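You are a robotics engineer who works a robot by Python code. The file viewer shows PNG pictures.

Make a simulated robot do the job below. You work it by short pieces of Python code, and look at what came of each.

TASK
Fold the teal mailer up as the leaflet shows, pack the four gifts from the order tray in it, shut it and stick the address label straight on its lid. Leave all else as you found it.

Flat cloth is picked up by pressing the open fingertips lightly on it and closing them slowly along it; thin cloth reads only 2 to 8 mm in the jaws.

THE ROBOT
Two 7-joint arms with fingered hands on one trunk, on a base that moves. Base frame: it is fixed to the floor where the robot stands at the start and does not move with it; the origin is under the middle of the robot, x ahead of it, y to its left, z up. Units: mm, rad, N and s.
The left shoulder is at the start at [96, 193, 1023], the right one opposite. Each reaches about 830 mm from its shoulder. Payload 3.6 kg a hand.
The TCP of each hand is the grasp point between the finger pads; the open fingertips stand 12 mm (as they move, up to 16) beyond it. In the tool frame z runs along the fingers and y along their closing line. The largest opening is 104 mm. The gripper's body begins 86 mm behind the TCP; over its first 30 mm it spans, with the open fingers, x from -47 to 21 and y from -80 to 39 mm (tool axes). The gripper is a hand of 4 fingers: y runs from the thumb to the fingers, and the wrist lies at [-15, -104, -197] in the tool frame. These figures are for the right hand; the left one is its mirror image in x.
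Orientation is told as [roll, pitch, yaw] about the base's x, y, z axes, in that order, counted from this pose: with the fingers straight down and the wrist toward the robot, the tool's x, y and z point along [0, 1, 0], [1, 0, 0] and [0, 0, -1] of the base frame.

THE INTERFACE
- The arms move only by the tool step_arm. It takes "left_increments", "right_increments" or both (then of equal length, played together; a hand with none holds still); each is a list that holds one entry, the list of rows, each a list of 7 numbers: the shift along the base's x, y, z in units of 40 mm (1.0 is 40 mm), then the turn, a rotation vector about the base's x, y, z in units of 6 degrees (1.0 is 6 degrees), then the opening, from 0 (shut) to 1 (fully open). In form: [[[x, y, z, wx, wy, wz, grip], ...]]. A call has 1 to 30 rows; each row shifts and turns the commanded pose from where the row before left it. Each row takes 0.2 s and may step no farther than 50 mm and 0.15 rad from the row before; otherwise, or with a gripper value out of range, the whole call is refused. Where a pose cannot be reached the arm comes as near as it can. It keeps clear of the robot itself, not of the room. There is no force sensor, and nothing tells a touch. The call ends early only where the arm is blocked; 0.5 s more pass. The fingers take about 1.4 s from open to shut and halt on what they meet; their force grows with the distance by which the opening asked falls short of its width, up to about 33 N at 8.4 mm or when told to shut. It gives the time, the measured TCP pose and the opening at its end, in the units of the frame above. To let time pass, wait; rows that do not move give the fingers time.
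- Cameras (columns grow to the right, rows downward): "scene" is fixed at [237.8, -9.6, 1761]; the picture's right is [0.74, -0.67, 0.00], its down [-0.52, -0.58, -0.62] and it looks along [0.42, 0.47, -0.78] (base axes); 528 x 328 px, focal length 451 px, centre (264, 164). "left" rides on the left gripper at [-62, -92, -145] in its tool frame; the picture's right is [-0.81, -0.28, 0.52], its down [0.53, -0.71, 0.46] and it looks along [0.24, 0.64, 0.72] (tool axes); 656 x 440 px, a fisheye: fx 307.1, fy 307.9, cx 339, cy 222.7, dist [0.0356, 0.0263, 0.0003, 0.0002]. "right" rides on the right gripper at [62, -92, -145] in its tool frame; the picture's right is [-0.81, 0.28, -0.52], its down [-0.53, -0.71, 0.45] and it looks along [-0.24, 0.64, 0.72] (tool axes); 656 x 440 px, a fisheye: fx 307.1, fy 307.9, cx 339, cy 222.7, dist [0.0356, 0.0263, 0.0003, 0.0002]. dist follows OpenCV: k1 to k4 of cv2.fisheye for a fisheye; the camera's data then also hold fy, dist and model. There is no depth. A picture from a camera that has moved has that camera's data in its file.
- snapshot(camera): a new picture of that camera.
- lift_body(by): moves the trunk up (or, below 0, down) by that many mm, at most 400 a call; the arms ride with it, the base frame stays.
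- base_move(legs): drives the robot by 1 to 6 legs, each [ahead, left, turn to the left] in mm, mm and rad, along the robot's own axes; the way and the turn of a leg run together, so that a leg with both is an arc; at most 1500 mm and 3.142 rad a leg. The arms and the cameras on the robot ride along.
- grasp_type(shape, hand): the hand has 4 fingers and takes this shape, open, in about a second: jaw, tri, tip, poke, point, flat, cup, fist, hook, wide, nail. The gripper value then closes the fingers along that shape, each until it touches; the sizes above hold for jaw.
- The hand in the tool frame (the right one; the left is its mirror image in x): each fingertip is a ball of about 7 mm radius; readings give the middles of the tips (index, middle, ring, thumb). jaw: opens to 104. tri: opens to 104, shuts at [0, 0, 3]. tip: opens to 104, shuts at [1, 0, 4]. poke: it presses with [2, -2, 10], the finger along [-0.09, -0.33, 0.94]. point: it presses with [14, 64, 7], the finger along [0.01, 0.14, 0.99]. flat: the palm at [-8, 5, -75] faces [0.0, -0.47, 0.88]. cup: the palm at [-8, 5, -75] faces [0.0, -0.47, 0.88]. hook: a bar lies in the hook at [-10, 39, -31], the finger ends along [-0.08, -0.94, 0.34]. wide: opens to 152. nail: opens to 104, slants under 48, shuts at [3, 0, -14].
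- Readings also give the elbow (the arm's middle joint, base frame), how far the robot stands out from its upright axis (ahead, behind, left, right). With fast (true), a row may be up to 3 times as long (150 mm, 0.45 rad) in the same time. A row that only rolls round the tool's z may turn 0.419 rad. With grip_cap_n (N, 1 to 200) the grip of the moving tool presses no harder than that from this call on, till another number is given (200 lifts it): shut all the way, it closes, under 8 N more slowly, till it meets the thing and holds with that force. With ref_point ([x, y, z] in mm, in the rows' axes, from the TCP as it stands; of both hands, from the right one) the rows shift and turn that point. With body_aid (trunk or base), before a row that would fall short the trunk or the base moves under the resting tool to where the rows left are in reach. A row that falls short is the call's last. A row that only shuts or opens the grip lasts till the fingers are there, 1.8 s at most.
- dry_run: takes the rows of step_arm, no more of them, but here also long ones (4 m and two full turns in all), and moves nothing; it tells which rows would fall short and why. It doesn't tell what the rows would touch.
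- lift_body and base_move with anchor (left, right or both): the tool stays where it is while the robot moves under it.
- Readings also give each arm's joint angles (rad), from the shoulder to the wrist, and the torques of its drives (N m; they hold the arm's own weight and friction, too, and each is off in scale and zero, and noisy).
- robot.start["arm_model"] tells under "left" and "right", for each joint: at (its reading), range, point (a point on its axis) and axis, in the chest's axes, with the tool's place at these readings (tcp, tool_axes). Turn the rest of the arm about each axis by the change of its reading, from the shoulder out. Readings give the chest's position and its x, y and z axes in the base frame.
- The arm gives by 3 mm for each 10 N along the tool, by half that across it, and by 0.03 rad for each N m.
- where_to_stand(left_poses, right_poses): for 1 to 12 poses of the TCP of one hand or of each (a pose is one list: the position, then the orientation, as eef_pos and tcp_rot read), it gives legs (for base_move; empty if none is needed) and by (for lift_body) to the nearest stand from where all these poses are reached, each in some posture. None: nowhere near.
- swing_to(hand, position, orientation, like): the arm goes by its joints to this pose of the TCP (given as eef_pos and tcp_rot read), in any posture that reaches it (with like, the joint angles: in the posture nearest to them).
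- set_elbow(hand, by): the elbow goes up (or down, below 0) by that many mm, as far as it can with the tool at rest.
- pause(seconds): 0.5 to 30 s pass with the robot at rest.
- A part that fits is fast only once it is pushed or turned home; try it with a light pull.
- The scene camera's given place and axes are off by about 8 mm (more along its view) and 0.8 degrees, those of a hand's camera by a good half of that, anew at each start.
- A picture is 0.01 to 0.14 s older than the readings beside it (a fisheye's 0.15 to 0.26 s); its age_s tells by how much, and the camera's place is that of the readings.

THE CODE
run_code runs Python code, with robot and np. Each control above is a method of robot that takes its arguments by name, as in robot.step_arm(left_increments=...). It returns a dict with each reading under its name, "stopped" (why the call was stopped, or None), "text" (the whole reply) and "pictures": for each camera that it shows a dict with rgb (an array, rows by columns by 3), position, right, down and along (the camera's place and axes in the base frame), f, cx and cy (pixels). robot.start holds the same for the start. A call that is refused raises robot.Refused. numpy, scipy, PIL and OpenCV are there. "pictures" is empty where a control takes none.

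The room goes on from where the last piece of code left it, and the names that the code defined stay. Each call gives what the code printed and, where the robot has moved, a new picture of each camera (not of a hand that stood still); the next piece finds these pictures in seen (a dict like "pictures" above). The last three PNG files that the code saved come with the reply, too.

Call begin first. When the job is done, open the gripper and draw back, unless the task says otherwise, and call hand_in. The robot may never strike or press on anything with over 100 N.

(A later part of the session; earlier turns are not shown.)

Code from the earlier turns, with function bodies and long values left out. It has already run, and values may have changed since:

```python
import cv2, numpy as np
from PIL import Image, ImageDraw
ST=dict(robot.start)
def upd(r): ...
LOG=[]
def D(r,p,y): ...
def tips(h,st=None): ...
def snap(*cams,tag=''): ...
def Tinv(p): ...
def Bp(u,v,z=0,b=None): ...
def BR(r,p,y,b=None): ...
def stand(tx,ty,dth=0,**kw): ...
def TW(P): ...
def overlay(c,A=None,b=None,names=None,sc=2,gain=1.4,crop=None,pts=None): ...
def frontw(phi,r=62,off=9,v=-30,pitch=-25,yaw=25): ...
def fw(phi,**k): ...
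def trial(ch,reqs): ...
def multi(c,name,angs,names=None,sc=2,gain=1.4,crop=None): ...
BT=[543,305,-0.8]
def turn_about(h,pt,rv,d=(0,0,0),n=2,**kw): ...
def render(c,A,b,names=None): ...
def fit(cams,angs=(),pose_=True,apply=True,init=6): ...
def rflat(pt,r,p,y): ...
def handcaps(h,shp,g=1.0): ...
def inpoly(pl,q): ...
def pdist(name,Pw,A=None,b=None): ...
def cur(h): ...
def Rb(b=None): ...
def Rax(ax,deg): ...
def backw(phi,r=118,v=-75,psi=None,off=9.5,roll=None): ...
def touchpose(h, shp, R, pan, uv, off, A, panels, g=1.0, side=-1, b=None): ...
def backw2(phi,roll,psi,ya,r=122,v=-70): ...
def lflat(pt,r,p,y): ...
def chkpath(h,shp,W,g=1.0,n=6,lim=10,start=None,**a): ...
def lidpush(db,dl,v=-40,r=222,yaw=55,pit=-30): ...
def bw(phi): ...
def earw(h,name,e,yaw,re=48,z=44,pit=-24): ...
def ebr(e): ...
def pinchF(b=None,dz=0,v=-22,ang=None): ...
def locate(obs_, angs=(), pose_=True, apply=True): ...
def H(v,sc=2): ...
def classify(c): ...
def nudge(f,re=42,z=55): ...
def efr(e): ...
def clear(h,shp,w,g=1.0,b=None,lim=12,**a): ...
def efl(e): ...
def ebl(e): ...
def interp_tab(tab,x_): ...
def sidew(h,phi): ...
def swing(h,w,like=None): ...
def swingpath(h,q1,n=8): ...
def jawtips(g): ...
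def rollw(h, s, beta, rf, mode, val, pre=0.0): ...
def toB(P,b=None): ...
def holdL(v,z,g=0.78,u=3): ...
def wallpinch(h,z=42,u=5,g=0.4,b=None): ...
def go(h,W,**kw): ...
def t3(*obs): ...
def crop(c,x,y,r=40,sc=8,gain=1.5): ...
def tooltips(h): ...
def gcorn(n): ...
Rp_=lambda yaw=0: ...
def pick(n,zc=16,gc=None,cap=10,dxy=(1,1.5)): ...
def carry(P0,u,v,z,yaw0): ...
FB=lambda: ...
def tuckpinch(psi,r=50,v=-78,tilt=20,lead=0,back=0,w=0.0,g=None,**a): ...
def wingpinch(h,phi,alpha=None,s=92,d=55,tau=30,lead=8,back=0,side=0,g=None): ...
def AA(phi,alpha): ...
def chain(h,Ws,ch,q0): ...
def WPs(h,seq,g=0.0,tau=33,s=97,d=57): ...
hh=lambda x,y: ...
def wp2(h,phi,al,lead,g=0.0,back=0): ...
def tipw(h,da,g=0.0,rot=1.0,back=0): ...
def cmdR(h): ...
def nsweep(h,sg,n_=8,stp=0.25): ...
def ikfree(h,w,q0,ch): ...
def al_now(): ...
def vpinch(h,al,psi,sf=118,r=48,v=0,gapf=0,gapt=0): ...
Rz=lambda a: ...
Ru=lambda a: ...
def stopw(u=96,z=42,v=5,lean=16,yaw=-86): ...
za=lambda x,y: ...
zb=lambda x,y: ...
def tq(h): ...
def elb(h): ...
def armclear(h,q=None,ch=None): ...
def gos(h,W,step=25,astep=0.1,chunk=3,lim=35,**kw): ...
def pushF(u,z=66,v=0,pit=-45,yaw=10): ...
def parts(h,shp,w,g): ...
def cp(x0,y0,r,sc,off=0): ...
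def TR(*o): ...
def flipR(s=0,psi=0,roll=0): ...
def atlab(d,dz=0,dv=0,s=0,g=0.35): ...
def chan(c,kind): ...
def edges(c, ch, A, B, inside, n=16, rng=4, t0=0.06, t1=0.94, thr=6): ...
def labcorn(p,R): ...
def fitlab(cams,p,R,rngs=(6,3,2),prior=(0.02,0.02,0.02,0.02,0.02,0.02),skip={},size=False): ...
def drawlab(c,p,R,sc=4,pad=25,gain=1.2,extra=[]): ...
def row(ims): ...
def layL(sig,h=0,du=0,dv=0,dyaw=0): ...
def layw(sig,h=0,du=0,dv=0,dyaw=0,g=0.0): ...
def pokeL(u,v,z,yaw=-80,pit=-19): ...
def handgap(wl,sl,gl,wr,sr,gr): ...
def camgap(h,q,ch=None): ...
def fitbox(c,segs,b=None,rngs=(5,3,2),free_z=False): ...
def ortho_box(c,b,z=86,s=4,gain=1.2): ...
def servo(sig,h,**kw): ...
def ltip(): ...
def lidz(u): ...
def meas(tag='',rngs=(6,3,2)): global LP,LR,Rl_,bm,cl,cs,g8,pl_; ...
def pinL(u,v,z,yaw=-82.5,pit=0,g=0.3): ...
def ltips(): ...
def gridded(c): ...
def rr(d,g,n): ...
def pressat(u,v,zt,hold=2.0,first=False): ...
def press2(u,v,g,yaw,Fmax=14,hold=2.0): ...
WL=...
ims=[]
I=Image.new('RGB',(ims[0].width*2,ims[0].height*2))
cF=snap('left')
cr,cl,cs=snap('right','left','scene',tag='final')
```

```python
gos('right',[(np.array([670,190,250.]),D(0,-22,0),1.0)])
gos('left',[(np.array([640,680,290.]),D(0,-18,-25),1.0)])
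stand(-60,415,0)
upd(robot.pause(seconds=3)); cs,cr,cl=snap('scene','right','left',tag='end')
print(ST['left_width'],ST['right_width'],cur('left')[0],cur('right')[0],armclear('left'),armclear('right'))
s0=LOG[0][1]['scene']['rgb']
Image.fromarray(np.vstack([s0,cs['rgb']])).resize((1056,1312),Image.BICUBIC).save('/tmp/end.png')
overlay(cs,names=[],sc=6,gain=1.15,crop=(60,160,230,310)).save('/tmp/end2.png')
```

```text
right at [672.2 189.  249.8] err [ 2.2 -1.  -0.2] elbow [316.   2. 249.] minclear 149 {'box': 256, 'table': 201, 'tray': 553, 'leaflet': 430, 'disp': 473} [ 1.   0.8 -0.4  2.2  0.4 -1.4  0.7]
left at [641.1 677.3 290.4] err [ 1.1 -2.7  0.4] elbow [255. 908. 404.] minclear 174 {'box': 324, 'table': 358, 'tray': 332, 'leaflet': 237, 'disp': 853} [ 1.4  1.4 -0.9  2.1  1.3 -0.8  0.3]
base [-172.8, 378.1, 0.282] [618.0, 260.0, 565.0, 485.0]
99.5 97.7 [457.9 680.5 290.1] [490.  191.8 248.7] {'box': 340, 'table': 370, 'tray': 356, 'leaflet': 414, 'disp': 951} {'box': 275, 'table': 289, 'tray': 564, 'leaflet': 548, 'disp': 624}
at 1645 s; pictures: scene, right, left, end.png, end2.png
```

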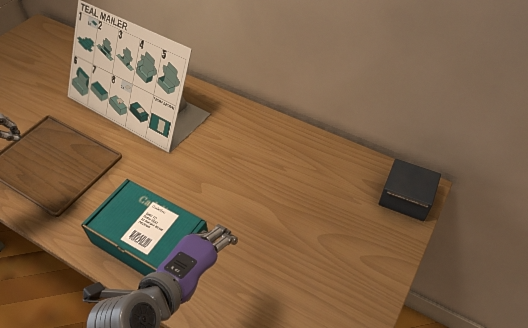

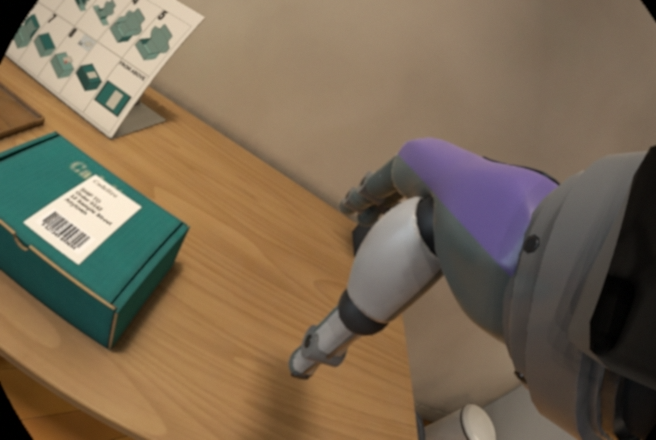

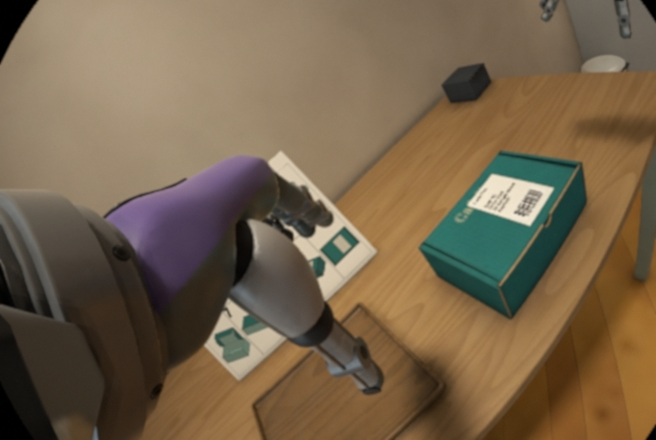

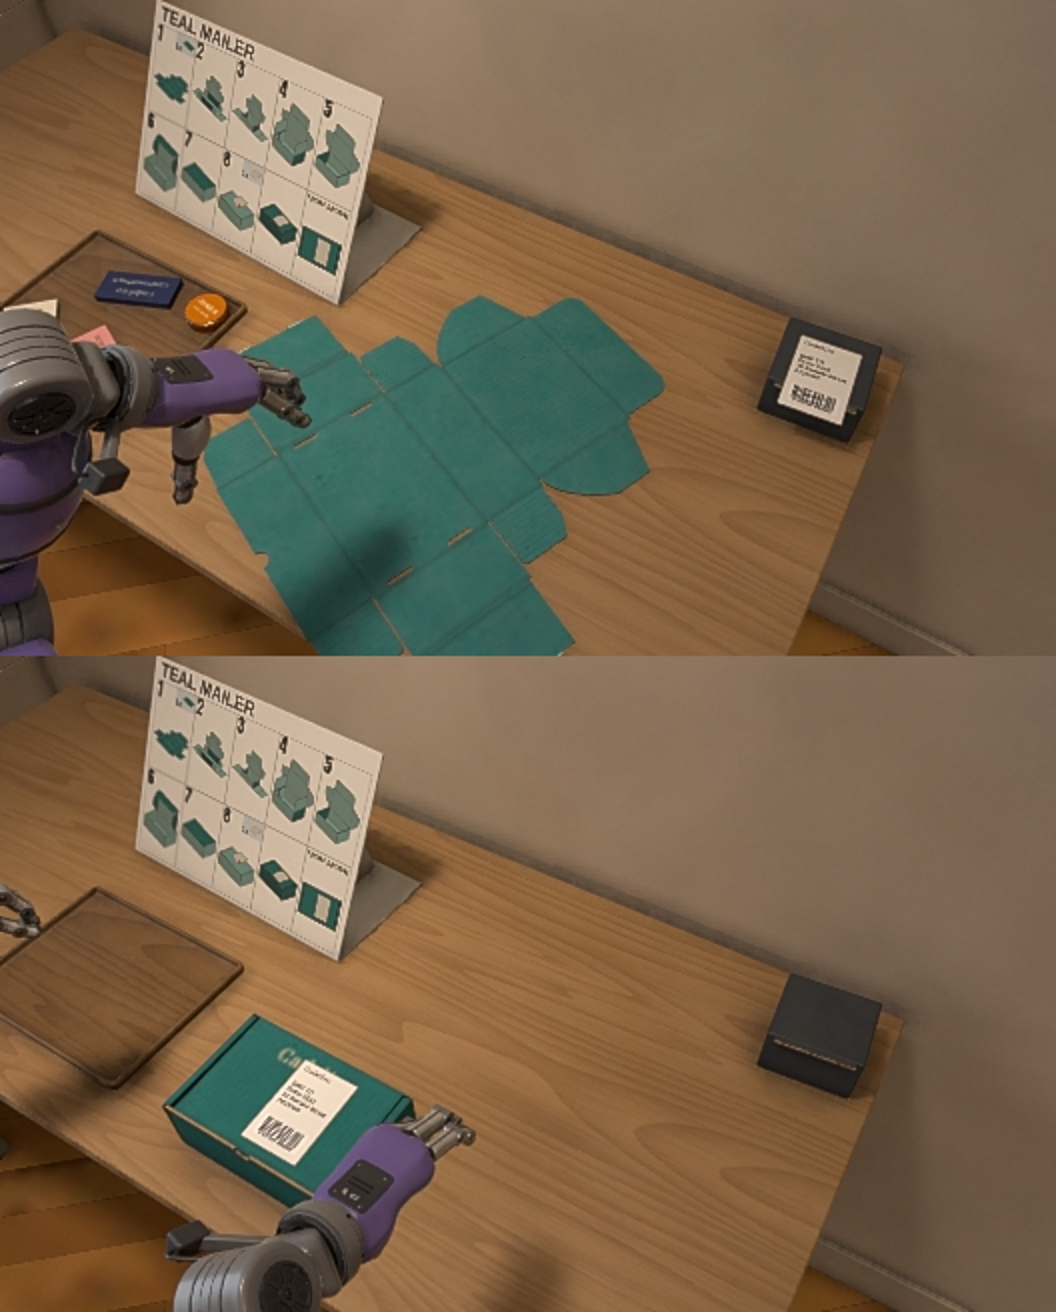

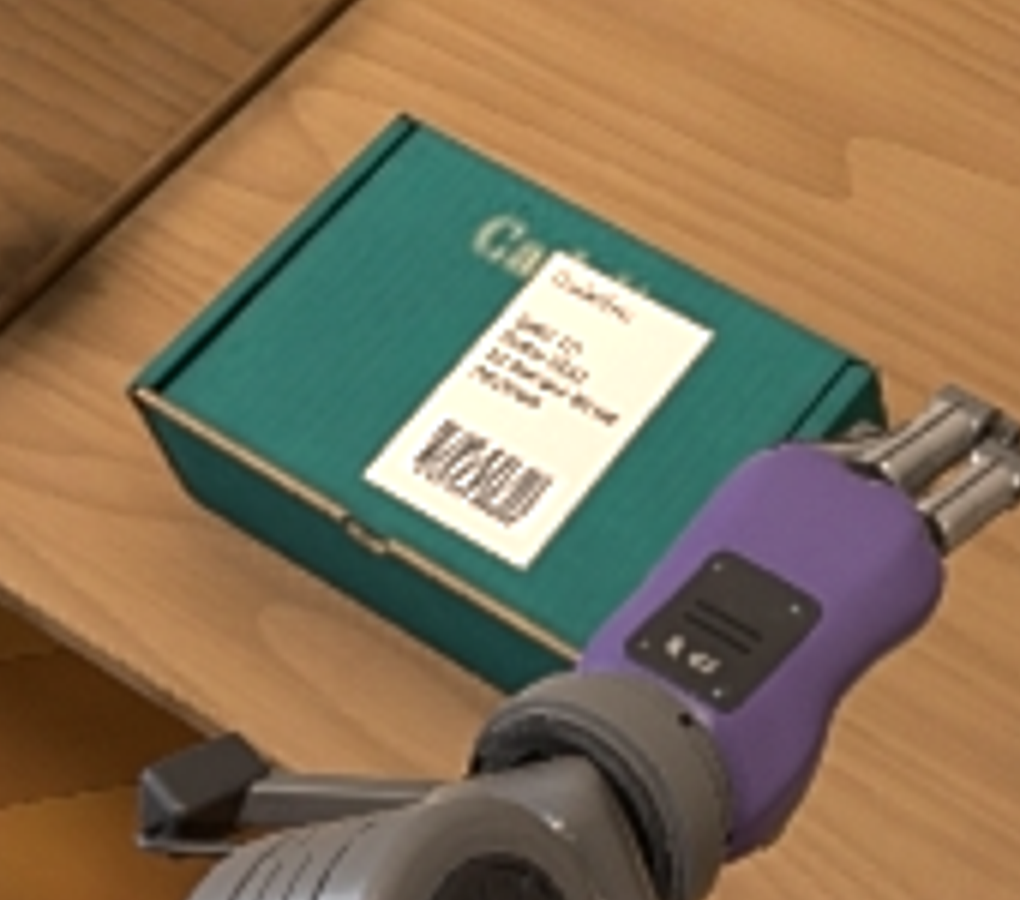

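Request:
hand_in()

```text
Handed in.
```

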